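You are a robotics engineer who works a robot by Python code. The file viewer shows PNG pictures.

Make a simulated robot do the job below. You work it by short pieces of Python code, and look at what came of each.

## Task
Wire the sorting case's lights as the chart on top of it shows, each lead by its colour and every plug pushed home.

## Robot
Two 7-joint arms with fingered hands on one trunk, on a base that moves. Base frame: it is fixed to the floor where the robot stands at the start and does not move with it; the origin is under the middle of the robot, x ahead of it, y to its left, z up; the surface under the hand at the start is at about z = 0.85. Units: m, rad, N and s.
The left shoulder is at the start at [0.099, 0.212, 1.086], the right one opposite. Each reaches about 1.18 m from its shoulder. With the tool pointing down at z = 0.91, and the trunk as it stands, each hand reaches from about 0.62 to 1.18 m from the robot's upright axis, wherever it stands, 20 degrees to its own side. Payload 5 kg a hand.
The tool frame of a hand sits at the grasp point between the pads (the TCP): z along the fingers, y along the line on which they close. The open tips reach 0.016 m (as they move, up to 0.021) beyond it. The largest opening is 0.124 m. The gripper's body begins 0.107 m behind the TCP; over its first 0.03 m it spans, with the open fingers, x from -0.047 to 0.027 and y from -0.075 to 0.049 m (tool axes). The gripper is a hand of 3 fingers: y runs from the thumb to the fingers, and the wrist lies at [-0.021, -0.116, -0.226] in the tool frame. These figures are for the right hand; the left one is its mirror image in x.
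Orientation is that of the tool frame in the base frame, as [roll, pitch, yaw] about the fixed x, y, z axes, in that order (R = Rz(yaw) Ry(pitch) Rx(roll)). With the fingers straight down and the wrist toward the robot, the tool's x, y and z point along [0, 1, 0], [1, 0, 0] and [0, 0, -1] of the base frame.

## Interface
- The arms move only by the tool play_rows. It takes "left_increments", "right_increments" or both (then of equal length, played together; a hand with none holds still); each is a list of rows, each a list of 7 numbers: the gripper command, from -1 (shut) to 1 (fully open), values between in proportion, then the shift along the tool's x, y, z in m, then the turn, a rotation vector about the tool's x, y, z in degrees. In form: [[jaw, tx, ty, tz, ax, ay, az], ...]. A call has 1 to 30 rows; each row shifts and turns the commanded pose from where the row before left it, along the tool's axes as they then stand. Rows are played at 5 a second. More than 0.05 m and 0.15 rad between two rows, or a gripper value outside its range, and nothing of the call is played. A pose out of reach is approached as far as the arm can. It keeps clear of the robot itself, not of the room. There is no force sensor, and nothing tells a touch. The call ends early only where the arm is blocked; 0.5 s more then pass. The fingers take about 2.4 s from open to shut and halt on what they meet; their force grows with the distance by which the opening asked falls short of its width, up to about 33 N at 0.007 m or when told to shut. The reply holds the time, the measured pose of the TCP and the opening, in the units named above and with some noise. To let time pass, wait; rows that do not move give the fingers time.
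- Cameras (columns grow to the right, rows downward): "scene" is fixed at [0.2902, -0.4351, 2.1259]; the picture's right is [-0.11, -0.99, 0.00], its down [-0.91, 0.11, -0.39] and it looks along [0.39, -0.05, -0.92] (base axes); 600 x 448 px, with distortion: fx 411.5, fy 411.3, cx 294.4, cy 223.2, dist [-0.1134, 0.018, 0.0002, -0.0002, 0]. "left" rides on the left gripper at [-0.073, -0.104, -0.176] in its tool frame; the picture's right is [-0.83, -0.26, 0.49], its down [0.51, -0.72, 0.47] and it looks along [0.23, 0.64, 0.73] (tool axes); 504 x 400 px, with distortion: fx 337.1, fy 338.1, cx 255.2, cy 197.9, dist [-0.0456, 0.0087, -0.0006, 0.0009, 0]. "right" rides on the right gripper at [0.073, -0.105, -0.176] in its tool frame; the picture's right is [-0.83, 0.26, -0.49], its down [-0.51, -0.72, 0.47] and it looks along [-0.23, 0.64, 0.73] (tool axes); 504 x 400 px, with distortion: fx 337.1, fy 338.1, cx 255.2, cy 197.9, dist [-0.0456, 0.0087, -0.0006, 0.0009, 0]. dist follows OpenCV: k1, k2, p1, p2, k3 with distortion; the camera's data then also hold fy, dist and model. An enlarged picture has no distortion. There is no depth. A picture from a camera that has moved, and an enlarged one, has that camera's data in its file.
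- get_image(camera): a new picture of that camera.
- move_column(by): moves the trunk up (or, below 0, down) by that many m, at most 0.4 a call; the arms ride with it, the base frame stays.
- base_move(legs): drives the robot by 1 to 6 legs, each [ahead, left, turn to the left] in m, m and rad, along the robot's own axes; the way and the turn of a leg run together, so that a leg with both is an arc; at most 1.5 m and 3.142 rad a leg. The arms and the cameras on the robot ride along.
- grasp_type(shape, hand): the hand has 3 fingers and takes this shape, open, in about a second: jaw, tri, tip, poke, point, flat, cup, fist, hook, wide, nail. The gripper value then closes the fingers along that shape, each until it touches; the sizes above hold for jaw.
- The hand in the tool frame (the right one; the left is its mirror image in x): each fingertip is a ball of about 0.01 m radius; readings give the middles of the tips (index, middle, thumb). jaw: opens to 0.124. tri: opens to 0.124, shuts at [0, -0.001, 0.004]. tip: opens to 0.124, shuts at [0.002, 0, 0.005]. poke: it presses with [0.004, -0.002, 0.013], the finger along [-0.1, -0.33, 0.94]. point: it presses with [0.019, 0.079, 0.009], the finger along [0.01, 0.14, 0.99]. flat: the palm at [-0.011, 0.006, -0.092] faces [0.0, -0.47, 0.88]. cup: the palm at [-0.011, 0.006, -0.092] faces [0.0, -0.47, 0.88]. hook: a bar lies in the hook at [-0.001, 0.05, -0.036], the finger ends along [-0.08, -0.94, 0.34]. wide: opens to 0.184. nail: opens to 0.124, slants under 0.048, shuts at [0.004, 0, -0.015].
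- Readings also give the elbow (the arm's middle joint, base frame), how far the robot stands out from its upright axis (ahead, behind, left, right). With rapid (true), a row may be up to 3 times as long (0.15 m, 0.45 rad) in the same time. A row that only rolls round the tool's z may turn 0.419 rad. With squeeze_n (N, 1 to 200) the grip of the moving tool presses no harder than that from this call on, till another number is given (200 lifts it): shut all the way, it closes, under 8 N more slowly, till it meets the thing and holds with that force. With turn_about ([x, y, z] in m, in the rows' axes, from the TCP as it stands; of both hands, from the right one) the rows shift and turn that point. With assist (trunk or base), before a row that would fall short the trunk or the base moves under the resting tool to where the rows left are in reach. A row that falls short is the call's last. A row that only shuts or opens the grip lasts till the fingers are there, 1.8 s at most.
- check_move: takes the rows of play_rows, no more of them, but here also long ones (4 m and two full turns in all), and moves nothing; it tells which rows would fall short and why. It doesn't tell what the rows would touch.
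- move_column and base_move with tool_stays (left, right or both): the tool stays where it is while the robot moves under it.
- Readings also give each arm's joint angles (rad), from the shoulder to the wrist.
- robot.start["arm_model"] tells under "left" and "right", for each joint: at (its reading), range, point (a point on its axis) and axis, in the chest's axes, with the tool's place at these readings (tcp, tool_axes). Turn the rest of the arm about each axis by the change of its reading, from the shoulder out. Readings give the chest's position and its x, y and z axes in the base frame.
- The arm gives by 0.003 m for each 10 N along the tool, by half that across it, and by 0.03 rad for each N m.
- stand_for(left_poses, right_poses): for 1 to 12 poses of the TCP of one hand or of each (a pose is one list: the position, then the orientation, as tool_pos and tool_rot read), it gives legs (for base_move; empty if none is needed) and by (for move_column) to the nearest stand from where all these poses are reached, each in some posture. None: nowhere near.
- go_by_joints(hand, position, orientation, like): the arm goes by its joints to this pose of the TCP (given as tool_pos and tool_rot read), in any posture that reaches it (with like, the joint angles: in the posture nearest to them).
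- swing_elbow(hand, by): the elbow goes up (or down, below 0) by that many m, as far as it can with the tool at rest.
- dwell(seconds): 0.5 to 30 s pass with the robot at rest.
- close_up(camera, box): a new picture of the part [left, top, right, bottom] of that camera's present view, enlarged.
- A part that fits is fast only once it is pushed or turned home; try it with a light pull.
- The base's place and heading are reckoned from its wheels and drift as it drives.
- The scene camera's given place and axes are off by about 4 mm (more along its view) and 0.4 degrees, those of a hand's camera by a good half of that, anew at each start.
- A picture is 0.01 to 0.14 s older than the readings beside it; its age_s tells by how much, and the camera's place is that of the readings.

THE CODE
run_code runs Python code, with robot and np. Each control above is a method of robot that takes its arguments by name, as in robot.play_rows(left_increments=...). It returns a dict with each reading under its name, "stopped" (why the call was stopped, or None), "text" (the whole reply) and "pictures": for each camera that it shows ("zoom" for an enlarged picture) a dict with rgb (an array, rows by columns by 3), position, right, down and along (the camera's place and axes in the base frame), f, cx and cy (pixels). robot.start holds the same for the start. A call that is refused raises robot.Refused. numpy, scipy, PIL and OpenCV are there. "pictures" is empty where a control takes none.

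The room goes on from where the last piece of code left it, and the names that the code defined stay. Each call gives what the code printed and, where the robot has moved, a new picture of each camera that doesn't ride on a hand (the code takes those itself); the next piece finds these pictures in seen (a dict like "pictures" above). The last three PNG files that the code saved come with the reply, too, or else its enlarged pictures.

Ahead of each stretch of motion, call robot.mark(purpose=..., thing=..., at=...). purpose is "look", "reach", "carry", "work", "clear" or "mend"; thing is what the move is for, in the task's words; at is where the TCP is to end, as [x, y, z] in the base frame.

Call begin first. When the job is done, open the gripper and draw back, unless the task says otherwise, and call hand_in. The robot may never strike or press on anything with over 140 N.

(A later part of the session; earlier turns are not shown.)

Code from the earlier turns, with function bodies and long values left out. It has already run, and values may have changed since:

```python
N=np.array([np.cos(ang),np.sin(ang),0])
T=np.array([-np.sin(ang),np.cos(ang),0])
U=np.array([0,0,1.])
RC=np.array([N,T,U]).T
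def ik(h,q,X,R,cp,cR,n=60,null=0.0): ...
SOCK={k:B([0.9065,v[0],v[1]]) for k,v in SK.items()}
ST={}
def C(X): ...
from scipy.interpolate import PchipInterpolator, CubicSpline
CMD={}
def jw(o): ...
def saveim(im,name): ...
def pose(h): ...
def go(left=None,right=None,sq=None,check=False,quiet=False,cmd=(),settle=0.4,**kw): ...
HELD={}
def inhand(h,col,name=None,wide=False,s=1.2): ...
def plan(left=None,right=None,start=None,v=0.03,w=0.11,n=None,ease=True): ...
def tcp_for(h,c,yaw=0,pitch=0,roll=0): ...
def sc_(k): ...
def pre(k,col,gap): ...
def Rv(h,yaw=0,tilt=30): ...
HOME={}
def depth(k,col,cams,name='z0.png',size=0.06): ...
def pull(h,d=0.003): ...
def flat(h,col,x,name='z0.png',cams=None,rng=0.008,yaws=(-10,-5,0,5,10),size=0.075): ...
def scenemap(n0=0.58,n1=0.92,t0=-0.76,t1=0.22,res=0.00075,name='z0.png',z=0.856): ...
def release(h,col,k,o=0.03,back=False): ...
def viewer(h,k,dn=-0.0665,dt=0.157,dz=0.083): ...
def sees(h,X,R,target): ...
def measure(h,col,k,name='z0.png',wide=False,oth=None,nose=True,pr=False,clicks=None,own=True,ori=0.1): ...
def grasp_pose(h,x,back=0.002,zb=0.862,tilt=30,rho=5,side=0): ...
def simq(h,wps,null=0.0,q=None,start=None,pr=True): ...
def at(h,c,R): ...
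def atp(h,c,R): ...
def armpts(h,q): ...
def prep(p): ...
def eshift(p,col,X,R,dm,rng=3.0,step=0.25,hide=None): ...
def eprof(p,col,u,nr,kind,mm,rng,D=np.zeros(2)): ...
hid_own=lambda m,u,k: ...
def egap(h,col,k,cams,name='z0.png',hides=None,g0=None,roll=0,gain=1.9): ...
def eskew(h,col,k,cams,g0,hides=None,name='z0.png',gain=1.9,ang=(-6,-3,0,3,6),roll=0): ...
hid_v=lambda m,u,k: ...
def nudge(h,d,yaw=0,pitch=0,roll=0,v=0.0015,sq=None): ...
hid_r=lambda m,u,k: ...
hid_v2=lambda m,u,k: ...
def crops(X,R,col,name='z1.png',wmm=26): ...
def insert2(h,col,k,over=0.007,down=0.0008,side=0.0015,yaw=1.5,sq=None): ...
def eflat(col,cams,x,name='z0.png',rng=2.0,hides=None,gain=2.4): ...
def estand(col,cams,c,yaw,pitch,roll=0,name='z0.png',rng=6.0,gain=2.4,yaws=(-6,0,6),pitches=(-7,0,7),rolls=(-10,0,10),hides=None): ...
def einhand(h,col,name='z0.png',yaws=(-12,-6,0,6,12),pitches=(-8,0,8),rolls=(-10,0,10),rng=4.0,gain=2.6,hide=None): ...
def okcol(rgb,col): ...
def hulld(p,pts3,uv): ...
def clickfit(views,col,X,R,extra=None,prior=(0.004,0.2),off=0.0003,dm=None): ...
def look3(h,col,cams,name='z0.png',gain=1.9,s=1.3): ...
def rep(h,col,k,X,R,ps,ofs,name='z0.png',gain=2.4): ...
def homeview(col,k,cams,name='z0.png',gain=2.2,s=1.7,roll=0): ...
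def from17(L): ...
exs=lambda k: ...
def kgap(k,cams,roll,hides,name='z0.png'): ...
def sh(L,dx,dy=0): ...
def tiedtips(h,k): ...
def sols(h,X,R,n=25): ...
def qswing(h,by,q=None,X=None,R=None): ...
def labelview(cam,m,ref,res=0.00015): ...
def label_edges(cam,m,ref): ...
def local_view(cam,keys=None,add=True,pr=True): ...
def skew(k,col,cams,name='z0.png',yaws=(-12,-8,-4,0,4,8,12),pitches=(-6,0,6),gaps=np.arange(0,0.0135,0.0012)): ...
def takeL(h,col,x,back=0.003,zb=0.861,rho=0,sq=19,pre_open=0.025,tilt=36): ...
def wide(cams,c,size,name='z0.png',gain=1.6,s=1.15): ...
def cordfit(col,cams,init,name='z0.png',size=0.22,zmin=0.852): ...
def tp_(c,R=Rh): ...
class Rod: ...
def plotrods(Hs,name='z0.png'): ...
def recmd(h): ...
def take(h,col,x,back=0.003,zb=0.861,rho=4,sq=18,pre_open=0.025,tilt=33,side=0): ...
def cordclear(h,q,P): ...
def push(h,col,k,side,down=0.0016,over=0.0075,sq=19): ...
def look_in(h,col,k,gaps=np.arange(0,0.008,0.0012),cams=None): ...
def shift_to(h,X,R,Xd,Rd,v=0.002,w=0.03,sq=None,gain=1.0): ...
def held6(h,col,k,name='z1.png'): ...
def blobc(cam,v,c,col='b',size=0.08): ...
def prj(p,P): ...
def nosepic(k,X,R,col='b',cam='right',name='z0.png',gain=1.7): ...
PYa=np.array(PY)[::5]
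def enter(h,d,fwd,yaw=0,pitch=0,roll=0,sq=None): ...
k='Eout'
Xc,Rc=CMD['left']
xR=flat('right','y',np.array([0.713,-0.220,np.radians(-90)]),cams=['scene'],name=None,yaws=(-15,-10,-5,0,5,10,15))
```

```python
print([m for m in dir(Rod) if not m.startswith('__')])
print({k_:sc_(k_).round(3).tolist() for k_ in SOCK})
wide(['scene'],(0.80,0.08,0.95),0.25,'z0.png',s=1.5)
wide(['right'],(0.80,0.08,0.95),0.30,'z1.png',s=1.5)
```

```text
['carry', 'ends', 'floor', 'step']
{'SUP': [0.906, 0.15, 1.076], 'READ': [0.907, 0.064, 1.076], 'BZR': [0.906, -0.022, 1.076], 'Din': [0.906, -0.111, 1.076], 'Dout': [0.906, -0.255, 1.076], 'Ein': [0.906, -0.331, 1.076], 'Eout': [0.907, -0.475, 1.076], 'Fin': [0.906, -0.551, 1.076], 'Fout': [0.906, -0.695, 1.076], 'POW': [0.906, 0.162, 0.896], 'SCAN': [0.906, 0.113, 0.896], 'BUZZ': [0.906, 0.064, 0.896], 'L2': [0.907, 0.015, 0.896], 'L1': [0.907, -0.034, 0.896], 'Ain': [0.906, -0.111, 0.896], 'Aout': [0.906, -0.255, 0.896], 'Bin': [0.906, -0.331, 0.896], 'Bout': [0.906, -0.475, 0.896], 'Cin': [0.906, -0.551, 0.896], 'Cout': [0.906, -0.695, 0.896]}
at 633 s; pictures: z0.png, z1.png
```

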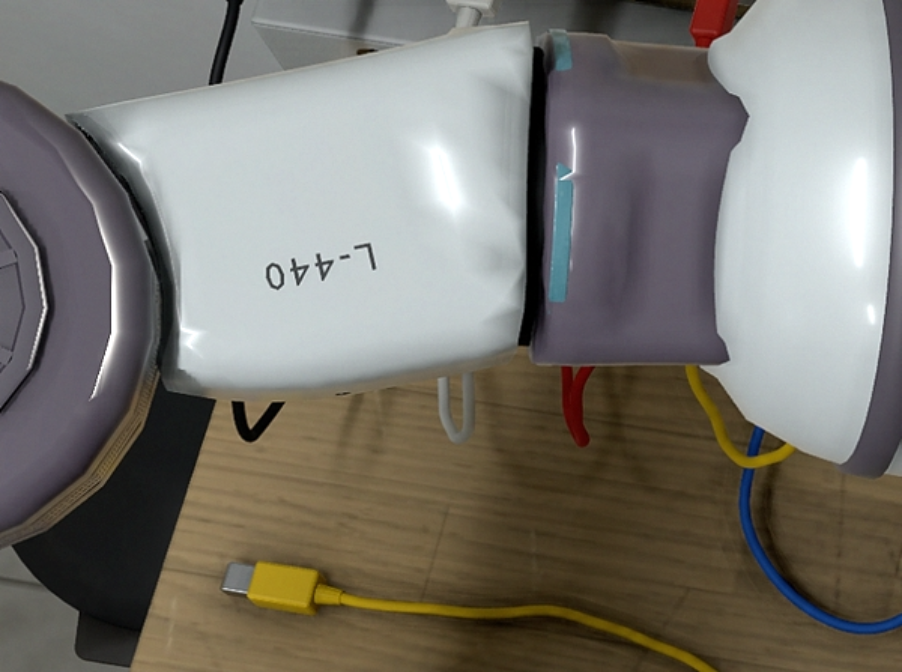

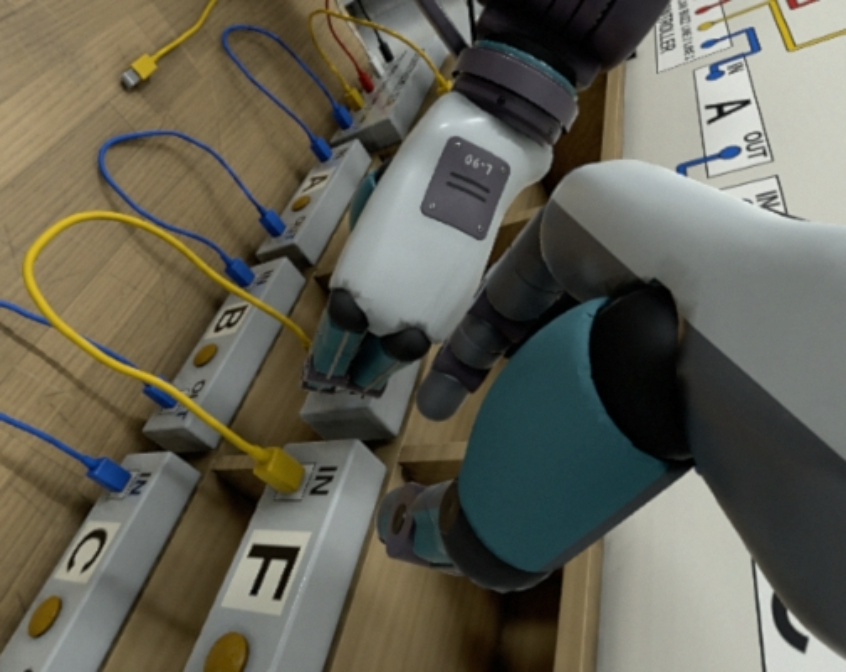

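```python
def arc(P,n=40):
    P=np.array(P,float); s=np.r_[0,np.cumsum(np.linalg.norm(np.diff(P,axis=0),axis=1))]; return CubicSpline(s,P)(np.linspace(0,s[-1],n))
PEF=arc([(0.88,-0.475,1.076),(0.83,-0.475,1.06),(0.785,-0.48,1.02),(0.755,-0.495,0.985),(0.745,-0.52,0.975),(0.755,-0.545,0.985),(0.785,-0.555,1.02),(0.83,-0.553,1.06),(0.88,-0.551,1.076)])
PBL=np.vstack([arc([(0.88,-0.255,0.896),(0.81,-0.24,0.885),(0.76,-0.258,0.87),(0.738,-0.30,0.865),(0.76,-0.335,0.87),(0.81,-0.347,0.885),(0.88,-0.331,0.896)]),arc([(0.88,-0.034,0.896),(0.80,-0.025,0.885),(0.75,-0.04,0.87),(0.734,-0.072,0.865),(0.755,-0.103,0.87),(0.81,-0.112,0.885),(0.88,-0.111,0.896)]),arc([(0.88,-0.475,0.896),(0.77,-0.482,0.88),(0.728,-0.525,0.865),(0.77,-0.556,0.88),(0.88,-0.551,0.896)])])
PRW=np.vstack([arc([(0.88,a,0.896),(0.80,a,0.89),(0.76,(3*a+b)/4,0.92),(0.765,(a+b)/2,0.98),(0.81,(a+3*b)/4,1.05),(0.88,b,1.076)]) for a,b in((0.162,0.15),(0.113,0.064),(0.064,-0.022))])
OBS={'EF':PEF,'Din':PYa,'blue':PBL,'rw':PRW}
def simall(left=None,right=None,cmd=(),obs=None,every=2,**kw):
    obs=obs or OBS; start={h:(CMD[h] if h in cmd else pose(h)) for h,w_ in(('left',left),('right',right)) if w_}
    P,R_=plan(left,right,start=start,**kw); n=len(next(iter(R_.values())))
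    cp=np.array(ST['chest position']); cR=np.array(ST['chest axes']).T; q={h:np.array(ST[h+'_joint angles']) for h in('left','right')}
    for i in range(1,n+1):
        m={};e={}
        for h in P: q[h],e[h],_,m[h]=ik(h,q[h],P[h][i][0],P[h][i][1],cp,cR,n=20,null=0.003)
        if i%every and i<n: continue
        A={h:armpts(h,q[h]) for h in q}; d=min((np.linalg.norm(a-b)-ra-rb,j,k) for j,(a,ra) in enumerate(A['left']) for k,(b,rb) in enumerate(A['right']))
        wall=min(C(b)[1]-rb for b,rb in A['right'])+0.765
        cc={h:min((min(np.linalg.norm(Pp-C(a),axis=1).min()-r for a,r in A[h]),nm) for nm,Pp in obs.items()) for h in P}
        ch=''
        if len(P)==2: E=[P[h][i][0]+P[h][i][1]@(HELD[h][0]-0.024*HELD[h][1][:,0]) for h in P]; ch=f'chord {np.linalg.norm(E[0]-E[1]):.3f}'
        print(f"{i}/{n}: gap {d[0]:.3f}({d[1]},{d[2]}) wall {wall:.3f} {ch} "+' '.join(f'{h[0]}: cord {cc[h][0]:.3f}{cc[h][1]} m {m[h]:.2f}'+('!' if e[h]>0.002 else '')+f' q6 {q[h][5]:.2f}' for h in P))
    return q
Xl,Rl=CMD['left']; Xr,Rr=CMD['right']
Xg,Rg=grasp_pose('right',xR,back=0.003,zb=0.90,rho=4,tilt=33)
Lw=[(Xl+0.032*U-0.012*N+0.004*T,Rl,jw(0.03),0.018),at('left',(0.82,-0.33,1.15),Rv('left',8,32))+(None,0.045),at('left',(0.78,-0.15,1.165),Rv('left',22,32))+(None,0.045),at('left',(0.76,-0.06,1.16),Rv('left',35,32))+(jw(0.027),0.045),at('left',(0.755,-0.05,1.155),Rv('left',37,32))+(None,0.045)]
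Rw=[(Xr+RC@[-0.008,0.004,0.0],Rr,None,0.02),at('right',(0.79,-0.50,1.16),Rv('right',-22,31))+(None,0.045),at('right',(0.725,-0.385,1.05),Rv('right',-55,32))+(None,0.045),at('right',(0.708,-0.25,0.94),Rv('right',-84,33))+(None,0.045),(Xg,Rg,jw(0.027),0.025)]
q=simall(Lw,Rw); simq('left',Lw,null=0.003); simq('right',Rw,null=0.003); r=go(left=Lw,right=Rw,check=True)
```

```text
2/24: gap 0.028(8,9) wall 0.020 chord 0.160 l: cord 0.002EF m 0.47 q6 -0.53 r: cord 0.124EF m 0.69 q6 -1.29
4/24: gap 0.011(8,9) wall 0.022 chord 0.145 l: cord 0.022EF m 0.49 q6 -0.57 r: cord 0.125EF m 0.71 q6 -1.29
6/24: gap -0.001(8,9) wall 0.035 chord 0.135 l: cord 0.052EF m 0.55 q6 -0.64 r: cord 0.119EF m 0.78 q6 -1.14
8/24: gap 0.033(9,9) wall 0.028 chord 0.158 l: cord 0.130EF m 0.64 q6 -0.73 r: cord 0.108EF m 0.95 q6 -0.92
10/24: gap 0.053(8,8) wall 0.020 chord 0.184 l: cord 0.182EF m 0.64 q6 -0.82 r: cord 0.089EF m 0.78 q6 -0.77
12/24: gap 0.079(9,8) wall 0.019 chord 0.215 l: cord 0.147Din m 0.60 q6 -0.90 r: cord 0.083EF m 0.61 q6 -0.75
14/24: gap 0.099(9,8) wall 0.026 chord 0.242 l: cord 0.121Din m 0.50 q6 -0.97 r: cord 0.095EF m 0.50 q6 -0.88
16/24: gap 0.111(9,8) wall 0.048 chord 0.256 l: cord 0.111Din m 0.42 q6 -1.05 r: cord 0.126EF m 0.45 q6 -1.10
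18/24: gap 0.109(12,5) wall 0.090 chord 0.265 l: cord 0.113Din m 0.36 q6 -1.12 r: cord 0.113blue m 0.45 q6 -1.35
20/24: gap 0.088(12,5) wall 0.142 chord 0.275 l: cord 0.118Din m 0.32 q6 -1.20 r: cord 0.079blue m 0.44 q6 -1.57
22/24: gap 0.098(10,5) wall 0.176 chord 0.287 l: cord 0.118rw m 0.30 q6 -1.24 r: cord 0.062blue m 0.36 q6 -1.65
24/24: gap 0.099(10,5) wall 0.188 chord 0.292 l: cord 0.117rw m 0.30 q6 -1.25 r: cord 0.058blue m 0.34 q6 -1.67
l [ 0.871 -0.471  1.117] err 0.0000 margin 0.49 q [ 2.01  0.09 -1.92  1.23  1.17 -0.59  0.15] elb [0.63 0.06 1.41] wrist [ 0.76 -0.35  1.31] cam [ 0.71 -0.37  1.22]
l [ 0.818 -0.331  1.154] err 0.0000 margin 0.67 q [ 2.11  0.37 -1.9   1.67  1.08 -0.78  0.27] elb [0.64 0.2  1.45] wrist [ 0.7  -0.23  1.36] cam [ 0.65 -0.25  1.26]
l [ 0.778 -0.151  1.169] err 0.0000 margin 0.46 q [ 2.16  0.7  -1.88  2.05  0.93 -1.02  0.52] elb [0.61 0.35 1.45] wrist [ 0.64 -0.08  1.37] cam [ 0.6  -0.11  1.28]
l [ 0.758 -0.062  1.164] err 0.0000 margin 0.32 q [ 2.14  0.84 -1.86  2.2   0.86 -1.23  0.67] elb [0.59 0.41 1.43] wrist [ 0.61 -0.03  1.37] cam [ 0.57 -0.07  1.27]
l [ 0.753 -0.052  1.159] err 0.0000 margin 0.30 q [ 2.1   0.86 -1.82  2.22  0.84 -1.28  0.69] elb [0.58 0.42 1.42] wrist [ 0.6  -0.02  1.36] cam [ 0.57 -0.06  1.27]
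r [ 0.84  -0.567  1.209] err 0.0000 margin 0.72 q [ 1.83  0.81 -1.37  1.07  2.14 -1.29 -1.79] elb [ 0.31 -0.63  1.34] wrist [ 0.74 -0.68  1.41] cam [ 0.69 -0.67  1.32]
r [ 0.788 -0.499  1.164] err 0.0000 margin 0.91 q [ 1.8   1.   -1.46  1.6   1.81 -0.87 -1.14] elb [ 0.22 -0.67  1.33] wrist [ 0.65 -0.57  1.37] cam [ 0.61 -0.54  1.28]
r [ 0.724 -0.383  1.054] err 0.0000 margin 0.47 q [ 1.69  0.96 -1.58  2.04  0.73 -0.98  0.26] elb [ 0.24 -0.66  1.3 ] wrist [ 0.57 -0.37  1.26] cam [ 0.55 -0.32  1.16]
r [ 0.708 -0.248  0.944] err 0.0000 margin 0.41 q [ 1.49  0.55 -1.6   1.98  0.38 -1.6   0.88] elb [ 0.38 -0.55  1.19] wrist [ 0.58 -0.16  1.14] cam [ 0.59 -0.1   1.05]
r [ 0.713 -0.215  0.904] err 0.0000 margin 0.33 q [ 1.41  0.46 -1.62  1.9   0.25 -1.68  1.01] elb [ 0.39 -0.51  1.15] wrist [ 0.58 -0.11  1.1 ] cam [ 0.6  -0.06  1.  ]
24 rows: every row is in reach
left fingertips at the last pose, as now bent (base frame): [[0.716, -0.264, 1.155], [0.684, -0.258, 1.227], [0.708, -0.235, 1.16]]
right fingertips at the last pose, as now bent (base frame): [[0.652, -0.403, 0.902], [0.625, -0.374, 0.96], [0.602, -0.391, 0.901]]
at 633 s; pictures: scene
```

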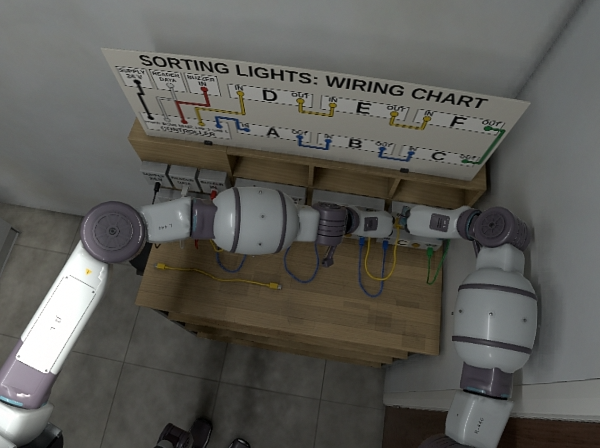

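```python
Lw=[(Xl+0.030*U-0.012*N+0.003*T,Rl,jw(0.03),0.018),at('left',(0.845,-0.395,1.135),Rv('left',4,32))+(None,0.04),at('left',(0.81,-0.29,1.155),Rv('left',12,32))+(None,0.045),at('left',(0.775,-0.16,1.16),Rv('left',24,32))+(None,0.045),at('left',(0.76,-0.095,1.16),Rv('left',34,32))+(jw(0.027),0.045),at('left',(0.757,-0.088,1.155),Rv('left',36,32))+(None,0.045)]
Rw=[(Xr+RC@[-0.018,-0.002,0.016],Rv('right',-5,30),None,0.02),at('right',(0.805,-0.545,1.20),Rv('right',-15,31))+(None,0.04),at('right',(0.775,-0.47,1.14),Rv('right',-30,31))+(None,0.045),at('right',(0.725,-0.37,1.045),Rv('right',-57,32))+(None,0.045),at('right',(0.708,-0.25,0.94),Rv('right',-84,33))+(None,0.045),(Xg,Rg,jw(0.027),0.025)]
q=simall(Lw,Rw); r=go(left=Lw,right=Rw,check=True)
```

```text
2/22: gap 0.036(8,9) wall 0.020 chord 0.167 l: cord 0.002EF m 0.47 q6 -0.53 r: cord 0.133EF m 0.69 q6 -1.28
4/22: gap 0.026(8,9) wall 0.019 chord 0.160 l: cord 0.023EF m 0.49 q6 -0.57 r: cord 0.143EF m 0.72 q6 -1.26
6/22: gap 0.023(8,9) wall 0.032 chord 0.162 l: cord 0.067EF m 0.59 q6 -0.64 r: cord 0.134EF m 0.81 q6 -1.09
8/22: gap 0.041(8,9) wall 0.023 chord 0.169 l: cord 0.139EF m 0.63 q6 -0.75 r: cord 0.113EF m 0.92 q6 -0.87
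10/22: gap 0.048(8,8) wall 0.021 chord 0.181 l: cord 0.175Din m 0.64 q6 -0.86 r: cord 0.084EF m 0.70 q6 -0.74
12/22: gap 0.068(9,8) wall 0.025 chord 0.208 l: cord 0.136Din m 0.55 q6 -0.96 r: cord 0.091EF m 0.54 q6 -0.81
14/22: gap 0.083(9,8) wall 0.041 chord 0.227 l: cord 0.117Din m 0.46 q6 -1.04 r: cord 0.118EF m 0.46 q6 -1.03
16/22: gap 0.089(12,5) wall 0.080 chord 0.237 l: cord 0.111Din m 0.40 q6 -1.11 r: cord 0.124blue m 0.45 q6 -1.30
18/22: gap 0.071(12,5) wall 0.135 chord 0.253 l: cord 0.112Din m 0.36 q6 -1.19 r: cord 0.083blue m 0.47 q6 -1.54
20/22: gap 0.085(10,5) wall 0.175 chord 0.270 l: cord 0.113Din m 0.35 q6 -1.23 r: cord 0.062blue m 0.36 q6 -1.64
22/22: gap 0.090(10,5) wall 0.188 chord 0.276 l: cord 0.111Din m 0.35 q6 -1.25 r: cord 0.058blue m 0.34 q6 -1.67
22 rows: every row is in reach
left fingertips at the last pose, as now bent (base frame): [[0.707, -0.301, 1.154], [0.675, -0.294, 1.227], [0.7, -0.272, 1.159]]
right fingertips at the last pose, as now bent (base frame): [[0.652, -0.403, 0.902], [0.625, -0.373, 0.96], [0.602, -0.39, 0.901]]
at 633 s; pictures: scene
```

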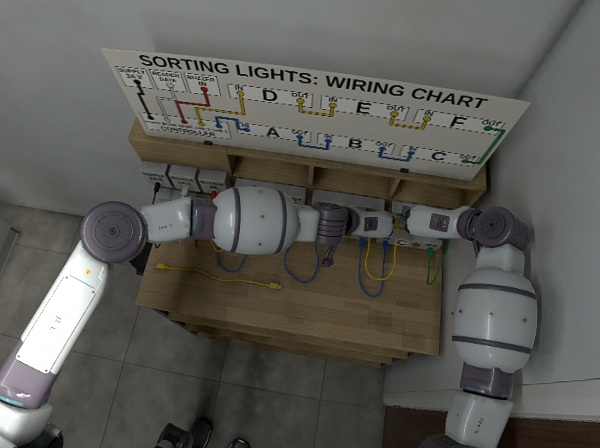

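```python
release('left','y','Eout',o=0.03)
robot.mark(purpose='reach',thing='yellow lead for D OUT to E IN',at=Xg.tolist())
go(left=Lw,right=Rw)
xR=flat('right','y',xR,cams=['right'],name='z0.png',yaws=(-10,-5,0,5,10),rng=0.010)
depth('Eout','y',['scene','left'],name='z1.png'); depth('Fin','y',['scene','left'],name='z2.png')
```

```text
l 21 rows; err mm [0.1 1.2 0.9] deg [-0.09  0.07  0.17] open 0.0283 q [ 2.31  0.71 -2.08  2.16  0.89 -1.13  0.84] elb [0.59 0.36 1.5 ]
r 21 rows; err mm [-1.7 -0.2 -0.7] deg [-0.07  0.48 -0.04] open 0.0255 q [ 1.51  0.45 -1.74  1.9   0.33 -1.65  1.1 ] elb [ 0.41 -0.51  1.19]
flat y [ 0.7128 -0.2199] -90.3 138 0.99
Eout gap mm 0.36 each [0.4] [ 0.6 -0.  -0.3] [43] 35 [ 0. -0.]
Fin gap mm 0.55 each [0.8] [-0.4  0.3  1.1] [49] 39 [-0.3 -0. ]
at 640 s; pictures: scene, z0.png, z1.png, z2.png
```

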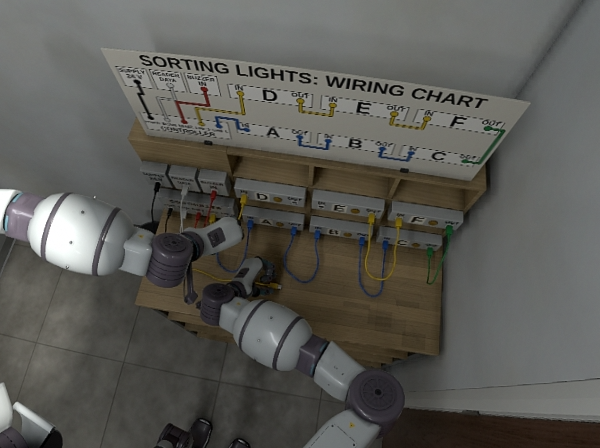

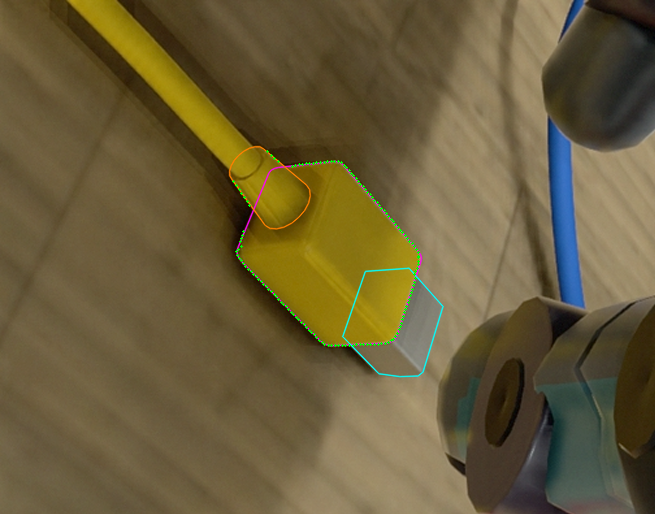

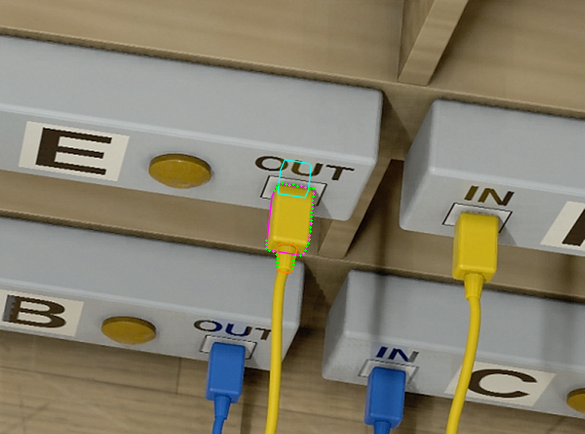

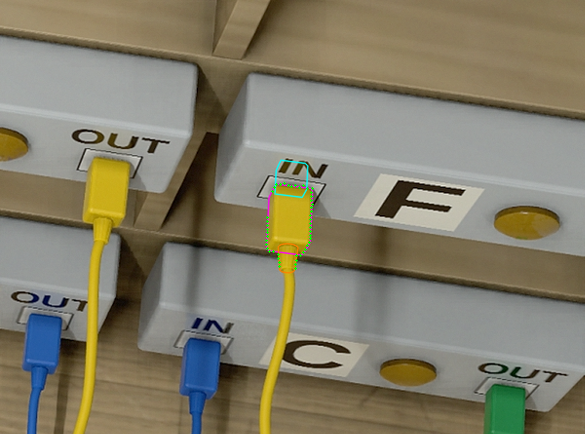

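```python
robot.mark(purpose='reach',thing='yellow plug for E IN',at=grasp_pose('right',xR,back=0.003,zb=0.861,rho=4,tilt=33)[0].tolist())
take('right','y',xR,back=0.0028,zb=0.8607,rho=4,tilt=33,pre_open=0.0255)
H0=HELD['right']
X,R,p,im=inhand('right','y','z0.png')
```

```text
r 4 rows; err mm [-1.1  1.   1.8] deg [-0.02  0.08 -0.13] open 0.0245 q [ 1.47  0.43 -1.77  1.85  0.29 -1.62  1.14] elb [ 0.41 -0.5   1.18]
open tips [[-4.1, 22.8, 5.7], [-3.8, -24.4, 5.9]]
r open 0.0112 tips [0.0026, 0.0125, 0.005] [-0.0015, -0.0185, 0.0033] dev [-1.1  0.6  2.6]
r open 0.0113 tips [0.0026, 0.0125, 0.005] [-0.0012, -0.0195, 0.0028] dev [-1.1  0.7  2.7]
shut tips [[-5.3, 12.0, 5.7], [-3.4, -20.2, 7.4]]
r plug [ 0.7092 -0.2186  0.8587] [ -0.3   0.2 -86.4] tips in plug [[-3.0, 15.8, 3.8], [-3.2, -16.4, 5.3]] {'n': 58, 'med': 0.034, 'sd': array([0.18, 0.14, 0.11, 0.3 , 0.22, 0.24])}
at 643 s; pictures: scene, z0.png
```

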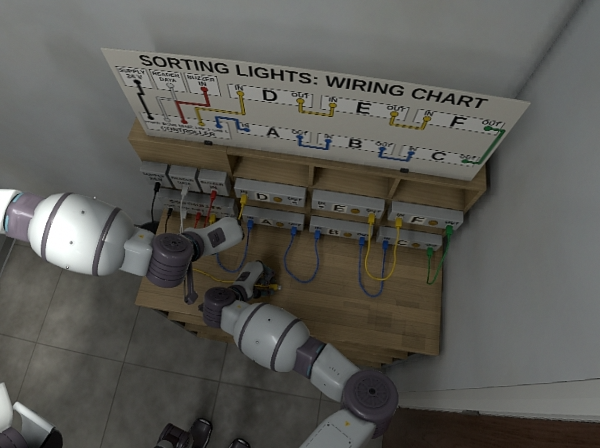

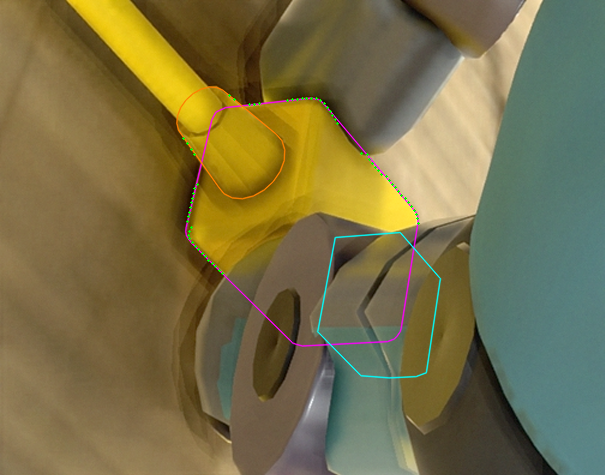

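```python
Rw=[tcp_for('right',(0.700,-0.232,0.869),yaw=-89)+(None,0.012),tcp_for('right',(0.672,-0.31,0.871),yaw=-93)+(None,0.022),tcp_for('right',(0.660,-0.41,0.872),yaw=-88)+(None,0.022),tcp_for('right',(0.670,-0.478,0.876),yaw=-72)+(None,0.02)]
Xl,Rl=CMD['left']; xL2=np.array([0.69,-0.108,np.radians(82)]); Xh,Rh=grasp_pose('left',xL2,back=0.003,zb=0.908,rho=4,tilt=33)
Lw=[(Xl+RC@[-0.004,0,-0.004],Rl,None,0.02),at('left',(0.725,-0.088,1.10),Rv('left',46,32))+(None,0.03),at('left',(0.70,-0.095,0.99),Rv('left',64,33))+(None,0.03),(Xh,Rh,None,0.022)]
q=simall(Lw,Rw); simq('right',Rw,null=0.003); r=go(left=Lw,right=Rw,check=True)
```

```text
2/17: gap 0.114(10,5) wall 0.194 chord 0.305 l: cord 0.112Din m 0.35 q6 -1.15 r: cord 0.049blue m 0.37 q6 -1.64
4/17: gap 0.105(10,5) wall 0.177 chord 0.299 l: cord 0.107Din m 0.33 q6 -1.21 r: cord 0.045blue m 0.34 q6 -1.67
6/17: gap 0.094(10,5) wall 0.147 chord 0.295 l: cord 0.097Din m 0.32 q6 -1.31 r: cord 0.041blue m 0.35 q6 -1.66
8/17: gap 0.070(12,5) wall 0.117 chord 0.294 l: cord 0.086Din m 0.32 q6 -1.42 r: cord 0.043blue m 0.40 q6 -1.60
10/17: gap 0.039(12,5) wall 0.089 chord 0.294 l: cord 0.078Din m 0.36 q6 -1.54 r: cord 0.054blue m 0.50 q6 -1.51
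12/17: gap 0.026(12,5) wall 0.066 chord 0.304 l: cord 0.073Din m 0.37 q6 -1.64 r: cord 0.073blue m 0.51 q6 -1.39
14/17: gap 0.045(12,12) wall 0.044 chord 0.318 l: cord 0.080Din m 0.27 q6 -1.74 r: cord 0.079blue m 0.51 q6 -1.19
16/17: gap 0.042(12,12) wall 0.032 chord 0.330 l: cord 0.061blue m 0.20 q6 -1.81 r: cord 0.061blue m 0.53 q6 -1.03
17/17: gap 0.043(12,12) wall 0.030 chord 0.332 l: cord 0.059blue m 0.19 q6 -1.82 r: cord 0.059blue m 0.54 q6 -1.01
r [ 0.703 -0.228  0.877] err 0.0000 margin 0.34 q [ 1.46  0.46 -1.74  1.88  0.28 -1.67  1.14] elb [ 0.4  -0.51  1.17] wrist [ 0.58 -0.12  1.07] cam [ 0.6  -0.06  0.98]
r [ 0.675 -0.306  0.879] err 0.0000 margin 0.35 q [ 1.44  0.61 -1.72  1.96  0.26 -1.65  1.14] elb [ 0.35 -0.56  1.18] wrist [ 0.56 -0.18  1.07] cam [ 0.58 -0.14  0.98]
r [ 0.663 -0.405  0.88 ] err 0.0000 margin 0.51 q [ 1.45  0.83 -1.73  2.    0.22 -1.42  1.04] elb [ 0.27 -0.62  1.21] wrist [ 0.54 -0.3   1.07] cam [ 0.56 -0.24  0.98]
r [ 0.672 -0.473  0.884] err 0.0000 margin 0.54 q [ 1.48  1.01 -1.74  1.98  0.21 -1.01  0.81] elb [ 0.2  -0.66  1.24] wrist [ 0.52 -0.4   1.08] cam [ 0.52 -0.35  0.98]
17 rows: every row is in reach
left fingertips at the last pose, as now bent (base frame): [[0.656, -0.301, 0.908], [0.617, -0.308, 0.965], [0.611, -0.281, 0.907]]
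right fingertips at the last pose, as now bent (base frame): [[0.534, -0.636, 0.878], [0.514, -0.607, 0.948], [0.502, -0.638, 0.88]]
at 643 s; pictures: scene
```

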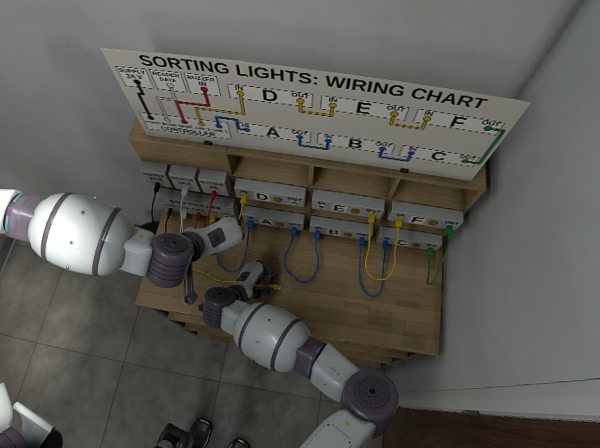

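```python
Rw[2]=tcp_for('right',(0.660,-0.415,0.872),yaw=-84)+(None,0.022)
Lw[2]=at('left',(0.70,-0.092,1.0),Rv('left',59,33))+(None,0.03)
q=simall(Lw,Rw,every=3)
robot.mark(purpose='carry',thing='yellow lead drawn clear of the seated cords',at=Rw[-1][0].tolist())
go(left=Lw,right=Rw,sq=15)
wide(['left','scene'],(0.69,-0.108,0.857),0.13,'z1.png')
xL=flat('left','y',xL2,cams=['left'],name='z0.png',yaws=(-15,-10,-5,0,5,10,15),rng=0.018)
```

```text
3/18: gap 0.109(10,5) wall 0.188 chord 0.301 l: cord 0.110Din m 0.34 q6 -1.16 r: cord 0.048blue m 0.34 q6 -1.66
6/18: gap 0.094(10,5) wall 0.148 chord 0.295 l: cord 0.097Din m 0.32 q6 -1.31 r: cord 0.041blue m 0.35 q6 -1.66
9/18: gap 0.067(12,5) wall 0.102 chord 0.298 l: cord 0.083Din m 0.32 q6 -1.45 r: cord 0.046blue m 0.47 q6 -1.54
12/18: gap 0.059(12,5) wall 0.063 chord 0.313 l: cord 0.077Din m 0.37 q6 -1.57 r: cord 0.071blue m 0.50 q6 -1.35
15/18: gap 0.056(12,12) wall 0.039 chord 0.326 l: cord 0.081Din m 0.26 q6 -1.75 r: cord 0.074blue m 0.51 q6 -1.13
18/18: gap 0.043(12,12) wall 0.030 chord 0.332 l: cord 0.059blue m 0.18 q6 -1.83 r: cord 0.059blue m 0.54 q6 -1.01
l 18 rows; err mm [-0.1  2.2  0. ] deg [-0.01  0.34 -0.01] open 0.0283 q [ 1.85  0.31 -2.12  1.92  0.81 -1.75  1.72] elb [0.65 0.17 1.33]
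r 18 rows; err mm [ 0.3 -0.2 -0.8] deg [-0.19  0.24 -0.22] open 0.0111 q [ 1.56  1.   -1.85  1.98  0.21 -1.01  0.87] elb [ 0.21 -0.66  1.26]
flat y [ 0.6806 -0.1131] 80.6 130 0.66
at 647 s; pictures: scene, z1.png, z0.png
```

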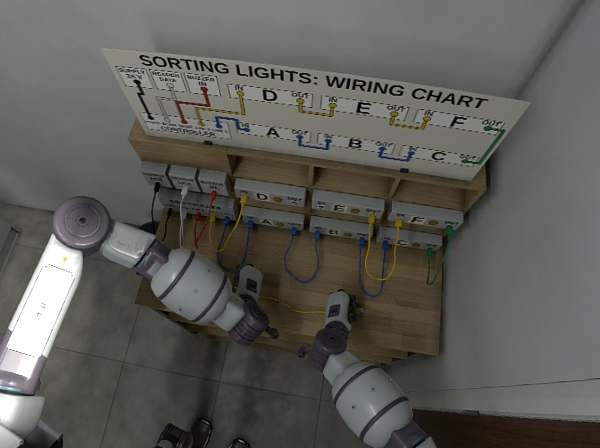

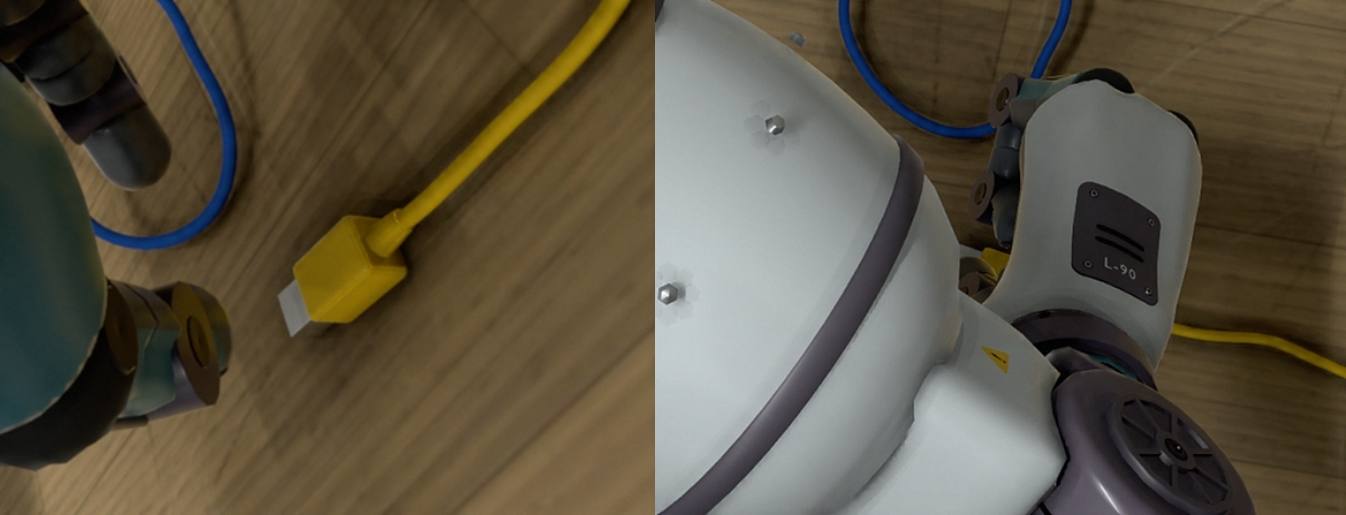

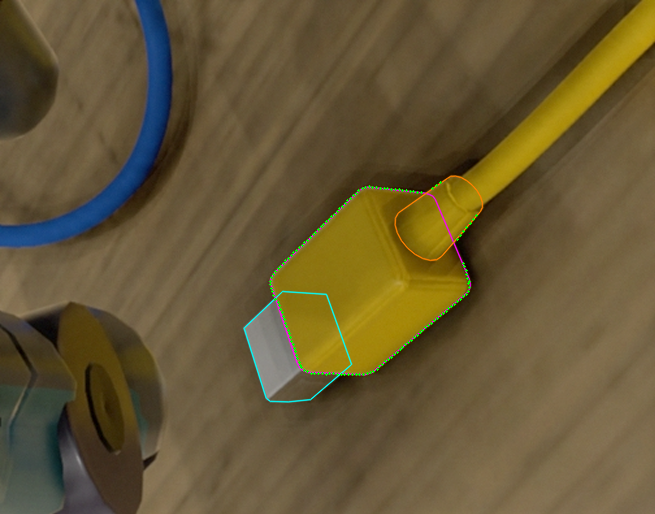

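```python
Xg,Rg=grasp_pose('left',xL,back=0.0025,zb=0.8607,rho=4,tilt=33)
r=go(left=[(Xg+0.013*U,Rg),(Xg,Rg)],check=True); q=simall([(Xg+0.013*U,Rg),(Xg,Rg)],every=1)
gp=min(np.linalg.norm(a-b)-ra-rb for a,ra in armpts('left',q['left']) for b,rb in armpts('right',q['right']))
if 'every row is in reach' in r['text'] and gp>0.02:
    robot.mark(purpose='reach',thing='yellow plug for D OUT',at=Xg.tolist())
    take('left','y',xL,back=0.0025,zb=0.8607,rho=4,tilt=33,pre_open=0.0255); HL0=HELD['left']
    X,R,p,im=inhand('left','y','z0.png')
```

```text
2 rows: every row is in reach
left fingertips at the last pose, as now bent (base frame): [[0.645, -0.306, 0.86], [0.606, -0.312, 0.918], [0.601, -0.285, 0.86]]
1/2: gap 0.033(12,12) wall 0.030  l: cord 0.055blue m 0.26 q6 -1.75
2/2: gap 0.034(12,12) wall 0.030  l: cord 0.051blue m 0.27 q6 -1.73
l 5 rows; err mm [-1.8 -1.5  3.4] deg [ 0.01  0.14 -0.08] open 0.0249 q [ 1.78  0.27 -2.16  1.88  0.75 -1.73  1.74] elb [0.65 0.15 1.3 ]
open tips [[-5.9, -22.7, 6.7], [-3.8, 23.1, 8.0]]
l open 0.0119 tips [-0.0029, 0.0137, 0.0046] [0.002, -0.0154, 0.0034] dev [-0.5 -0.6  1. ]
l open 0.011 tips [-0.0029, 0.0137, 0.0046] [0.002, -0.0154, 0.0034] dev [-0.7 -0.9  0.9]
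shut tips [[-5.9, -13.8, 4.2], [-2.4, 15.5, 5.8]]
l plug [ 0.6797 -0.1136  0.8571] [ 2.9  0.6 77.9] tips in plug [[-4.7, -14.6, 4.6], [-2.6, 14.8, 4.7]] {'n': 64, 'med': 0.02, 'sd': array([0.16, 0.14, 0.1 , 0.34, 0.31, 0.36])}
at 651 s; pictures: scene, z0.png
```

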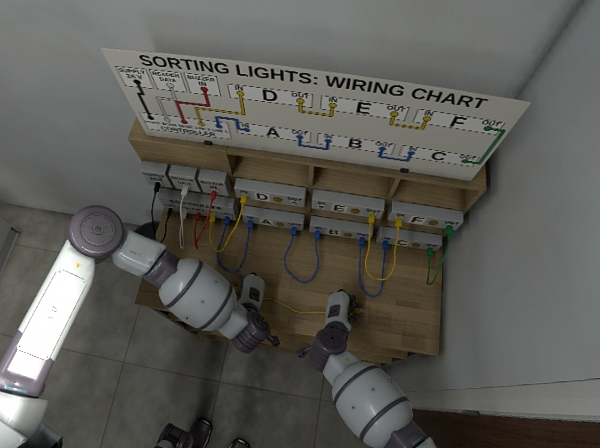

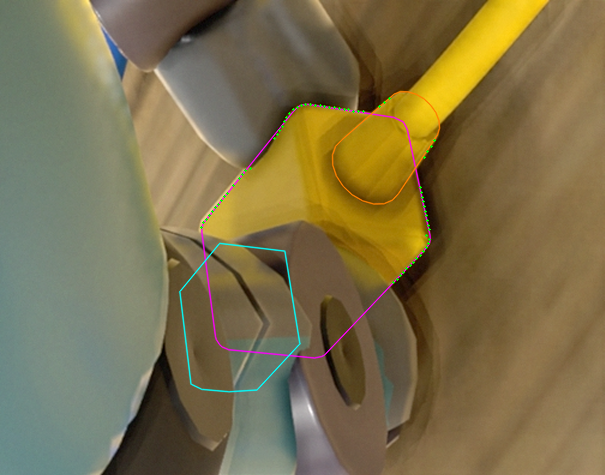

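```python
k='Dout'; Xv,Rv_=viewer('right',k); XD,RD=tcp_for('left',pre(k,'y',0.007))
Lw=[tcp_for('left',(0.683,-0.117,0.882),yaw=73,roll=2)+(None,0.015),tcp_for('left',(0.72,-0.15,0.95),yaw=50,roll=1)+(None,0.03),tcp_for('left',(0.785,-0.21,1.025),yaw=25)+(None,0.03),tcp_for('left',(0.845,-0.248,1.068),yaw=6)+(None,0.03),(XD,RD,None,0.02)]
Rw=[tcp_for('right',(0.675,-0.468,0.893),yaw=-67)+(None,0.015),tcp_for('right',(0.70,-0.43,0.96),yaw=-48)+(None,0.03),at('right',(0.76,-0.405,1.06),Rv('right',-24,31))+(None,0.03),at('right',(0.82,-0.408,1.135),Rv('right',-6,30))+(None,0.03),(Xv,Rv_,None,0.02)]
q=simall(Lw,Rw,w=0.10); simq('right',Rw,null=0.003); r=go(left=Lw,right=Rw,check=True,w=0.10); print(sees('right',Xv,Rv_,SOCK[k]-0.005*N))
```

```text
2/19: gap 0.038(12,12) wall 0.029 chord 0.314 l: cord 0.053blue m 0.27 q6 -1.73 r: cord 0.062blue m 0.53 q6 -0.97
4/19: gap 0.057(12,12) wall 0.024 chord 0.296 l: cord 0.063blue m 0.32 q6 -1.69 r: cord 0.075blue m 0.50 q6 -0.88
6/19: gap 0.082(12,12) wall 0.021 chord 0.264 l: cord 0.080blue m 0.39 q6 -1.57 r: cord 0.079EF m 0.49 q6 -0.76
8/19: gap 0.100(8,8) wall 0.019 chord 0.237 l: cord 0.104blue m 0.39 q6 -1.42 r: cord 0.073EF m 0.50 q6 -0.62
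10/19: gap 0.077(8,8) wall 0.025 chord 0.211 l: cord 0.099Din m 0.41 q6 -1.26 r: cord 0.072EF m 0.56 q6 -0.48
12/19: gap 0.061(8,8) wall 0.041 chord 0.189 l: cord 0.101Din m 0.43 q6 -1.06 r: cord 0.075EF m 0.39 q6 -0.36
14/19: gap 0.050(8,9) wall 0.045 chord 0.176 l: cord 0.108Din m 0.44 q6 -0.83 r: cord 0.077EF m 0.56 q6 -0.53
16/19: gap 0.047(8,9) wall 0.058 chord 0.173 l: cord 0.103Din m 0.41 q6 -0.55 r: cord 0.087EF m 0.66 q6 -0.78
18/19: gap 0.055(8,9) wall 0.071 chord 0.180 l: cord 0.099Din m 0.35 q6 -0.37 r: cord 0.094EF m 0.60 q6 -0.93
19/19: gap 0.056(8,9) wall 0.073 chord 0.181 l: cord 0.098Din m 0.34 q6 -0.34 r: cord 0.094EF m 0.60 q6 -0.95
r [ 0.676 -0.463  0.901] err 0.0000 margin 0.52 q [ 1.56  1.02 -1.81  2.    0.23 -0.94  0.78] elb [ 0.2  -0.67  1.26] wrist [ 0.52 -0.41  1.09] cam [ 0.52 -0.35  1.  ]
r [ 0.699 -0.425  0.968] err 0.0000 margin 0.49 q [ 1.7   1.05 -1.83  2.02  0.47 -0.68  0.42] elb [ 0.2  -0.68  1.3 ] wrist [ 0.53 -0.42  1.16] cam [ 0.51 -0.37  1.07]
r [ 0.758 -0.404  1.064] err 0.0000 margin 0.49 q [ 2.1   0.93 -2.08  1.81  1.67 -0.43 -0.81] elb [ 0.24 -0.66  1.41] wrist [ 0.62 -0.47  1.27] cam [ 0.58 -0.44  1.18]
r [ 0.818 -0.407  1.139] err 0.0000 margin 0.71 q [ 1.94  0.85 -1.73  1.51  2.15 -0.83 -1.49] elb [ 0.29 -0.64  1.37] wrist [ 0.71 -0.51  1.34] cam [ 0.66 -0.5   1.25]
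r [ 0.84  -0.412  1.159] err 0.0000 margin 0.68 q [ 1.89  0.79 -1.61  1.37  2.19 -0.99 -1.63] elb [ 0.31 -0.62  1.36] wrist [ 0.75 -0.53  1.37] cam [ 0.69 -0.52  1.28]
19 rows: every row is in reach
left fingertips at the last pose, as now bent (base frame): [[0.767, -0.491, 1.079], [0.746, -0.459, 1.147], [0.777, -0.462, 1.079]]
right fingertips at the last pose, as now bent (base frame): [[0.702, -0.608, 1.154], [0.674, -0.617, 1.227], [0.696, -0.639, 1.158]]
clear 9 mm, px 256,185, dist 0.39, az 51, el 31
at 651 s; pictures: scene
```

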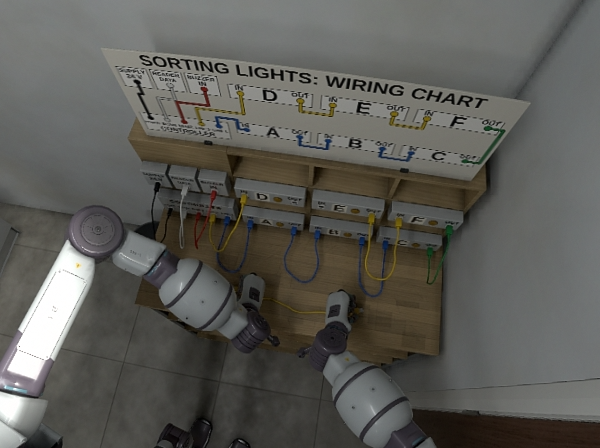

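```python
Rw[0]=tcp_for('right',(0.679,-0.462,0.893),yaw=-69)+(None,0.015); Rw[1]=tcp_for('right',(0.715,-0.412,0.96),yaw=-53)+(None,0.03); Rw[2]=at('right',(0.772,-0.40,1.06),Rv('right',-26,31))+(None,0.03)
q=simall(Lw,Rw,w=0.09,every=3)
robot.mark(purpose='carry',thing='yellow lead to D OUT and E IN',at=XD.tolist())
go(left=Lw,right=Rw,sq=15,w=0.09)
X,R=measure('left','y',k,wide=True)
ims=[robot.get_image(camera=c)['pictures'][c]['rgb'] for c in('left','right')]
saveim(np.clip(np.hstack(ims)*1.5,0,255).astype(np.uint8),'a0.png')
```

```text
3/22: gap 0.031(12,12) wall 0.031 chord 0.302 l: cord 0.056blue m 0.28 q6 -1.73 r: cord 0.067blue m 0.52 q6 -0.98
6/22: gap 0.047(12,12) wall 0.031 chord 0.254 l: cord 0.076blue m 0.39 q6 -1.60 r: cord 0.085EF m 0.50 q6 -0.89
9/22: gap 0.080(8,8) wall 0.029 chord 0.218 l: cord 0.104Din m 0.40 q6 -1.42 r: cord 0.078EF m 0.52 q6 -0.73
12/22: gap 0.062(8,8) wall 0.032 chord 0.195 l: cord 0.099Din m 0.43 q6 -1.22 r: cord 0.073EF m 0.60 q6 -0.53
15/22: gap 0.052(8,8) wall 0.044 chord 0.177 l: cord 0.103Din m 0.45 q6 -0.99 r: cord 0.074EF m 0.51 q6 -0.44
18/22: gap 0.045(8,9) wall 0.051 chord 0.171 l: cord 0.106Din m 0.45 q6 -0.67 r: cord 0.083EF m 0.76 q6 -0.71
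21/22: gap 0.055(8,9) wall 0.070 chord 0.180 l: cord 0.099Din m 0.37 q6 -0.38 r: cord 0.094EF m 0.65 q6 -0.95
22/22: gap 0.056(8,9) wall 0.072 chord 0.181 l: cord 0.098Din m 0.36 q6 -0.35 r: cord 0.094EF m 0.65 q6 -0.97
l 22 rows; err mm [ 2.3  0.2 -2. ] deg [-0.17 -0.05 -0.04] open 0.0103 q [ 2.22  0.44 -2.29  1.69  0.66 -0.31  0.7 ] elb [0.62 0.24 1.49]
r 22 rows; err mm [-0.3 -1.2  0.6] deg [-0.06 -0.27  0.34] open 0.0113 q [ 1.95  0.79 -1.7   1.38  2.26 -0.95 -1.67] elb [ 0.31 -0.62  1.38]
  own [-3.3  0.5  0.2] tip [-5.1  0.8 -3. ] 65
  two [-3.5 -0.3  0.7] tip [-4.5  0.6 -2.9] [85, 44] 89
  nose 1 shift mm [0.1 0.3] score 0.53 0.43
l Dout plug [-2.4 -0.7  0.8] tip-sock [-4.3  0.4 -2.7] tips [[-5.2, -14.6, 5.2], [-2.1, 16.4, 5.0]] [85, 101] 115 [0.2 0.1 0.1 0. ]
at 656 s; pictures: scene, z0.png, a0.png
```

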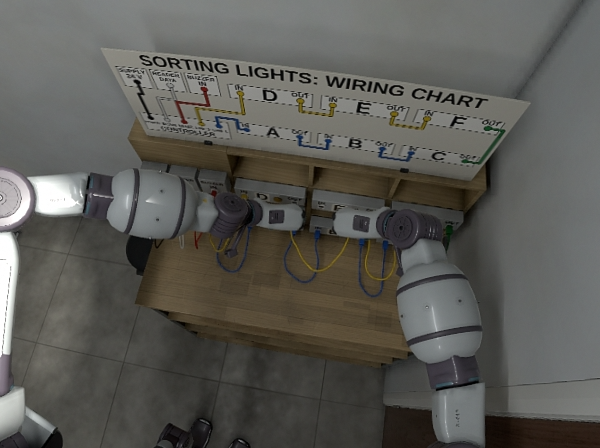

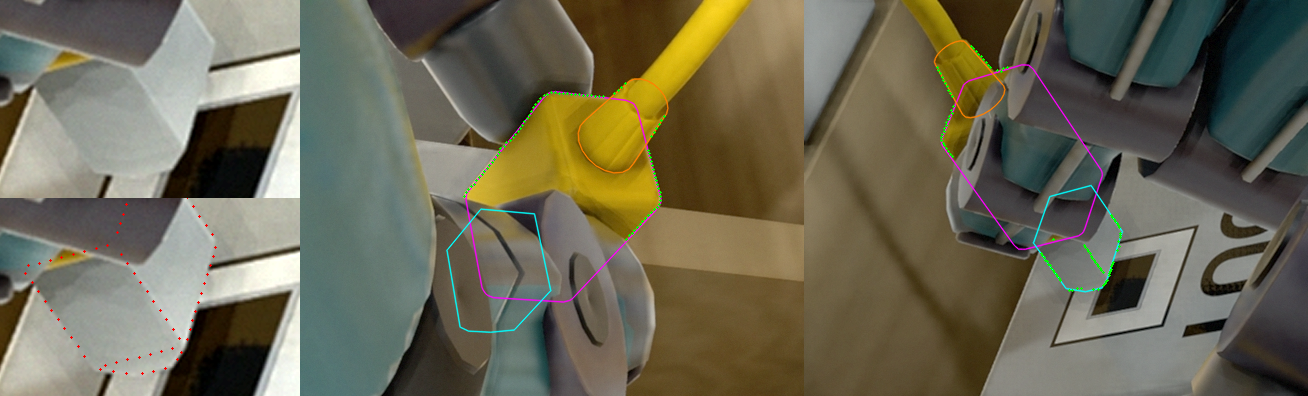

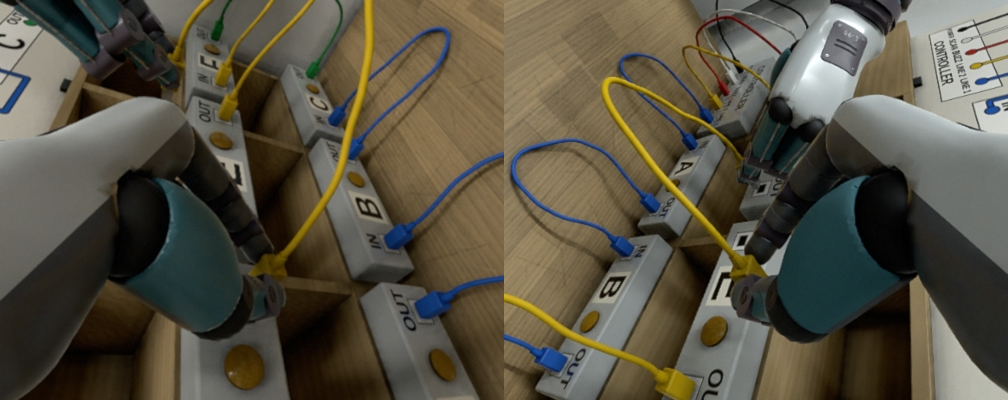

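```python
robot.mark(purpose='work',thing='yellow plug into D OUT',at=tcp_for('left',pre(k,'y',-0.013))[0].tolist())
nudge('left',[0.003,-0.0001,0.0028],yaw=-0.6,pitch=0.3,roll=2.6,v=0.003)
X,R=measure('left','y',k,name='z1.png')
nosepic(k,X,R,col='y',cam='right')
wide(['scene'],sc_(k),0.05,'z2.png',s=1.4)
```

```text
l 2 rows; err mm [ 2.   1.  -1.3] deg [0.04 0.01 0.01] open 0.0093 q [ 2.28  0.38 -2.37  1.67  0.75 -0.26  0.68] elb [0.62 0.22 1.52]
  own [ 0.8 -0.3  0.1] tip [-2.2  1.7  0. ] 62
  two [ 0.4 -0.5  0.2] tip [-1.7  1.2 -0.3] [85, 38] 84
  nose 1 shift mm [0.5 0.6] score 0.7 0.65
l Dout plug [ 1.4 -0.8  0. ] tip-sock [-1.5  0.9 -0.1] tips [[-4.7, -14.9, 5.8], [-2.2, 16.6, 5.7]] [85, 94] 117 [0.2 0.1 0.1 0. ]
px/mm n,t,z [[8.2, 12.4], [4.6, -12.4], [15.1, -3.0]]
at 657 s; pictures: scene, z1.png, z0.png, z2.png
```

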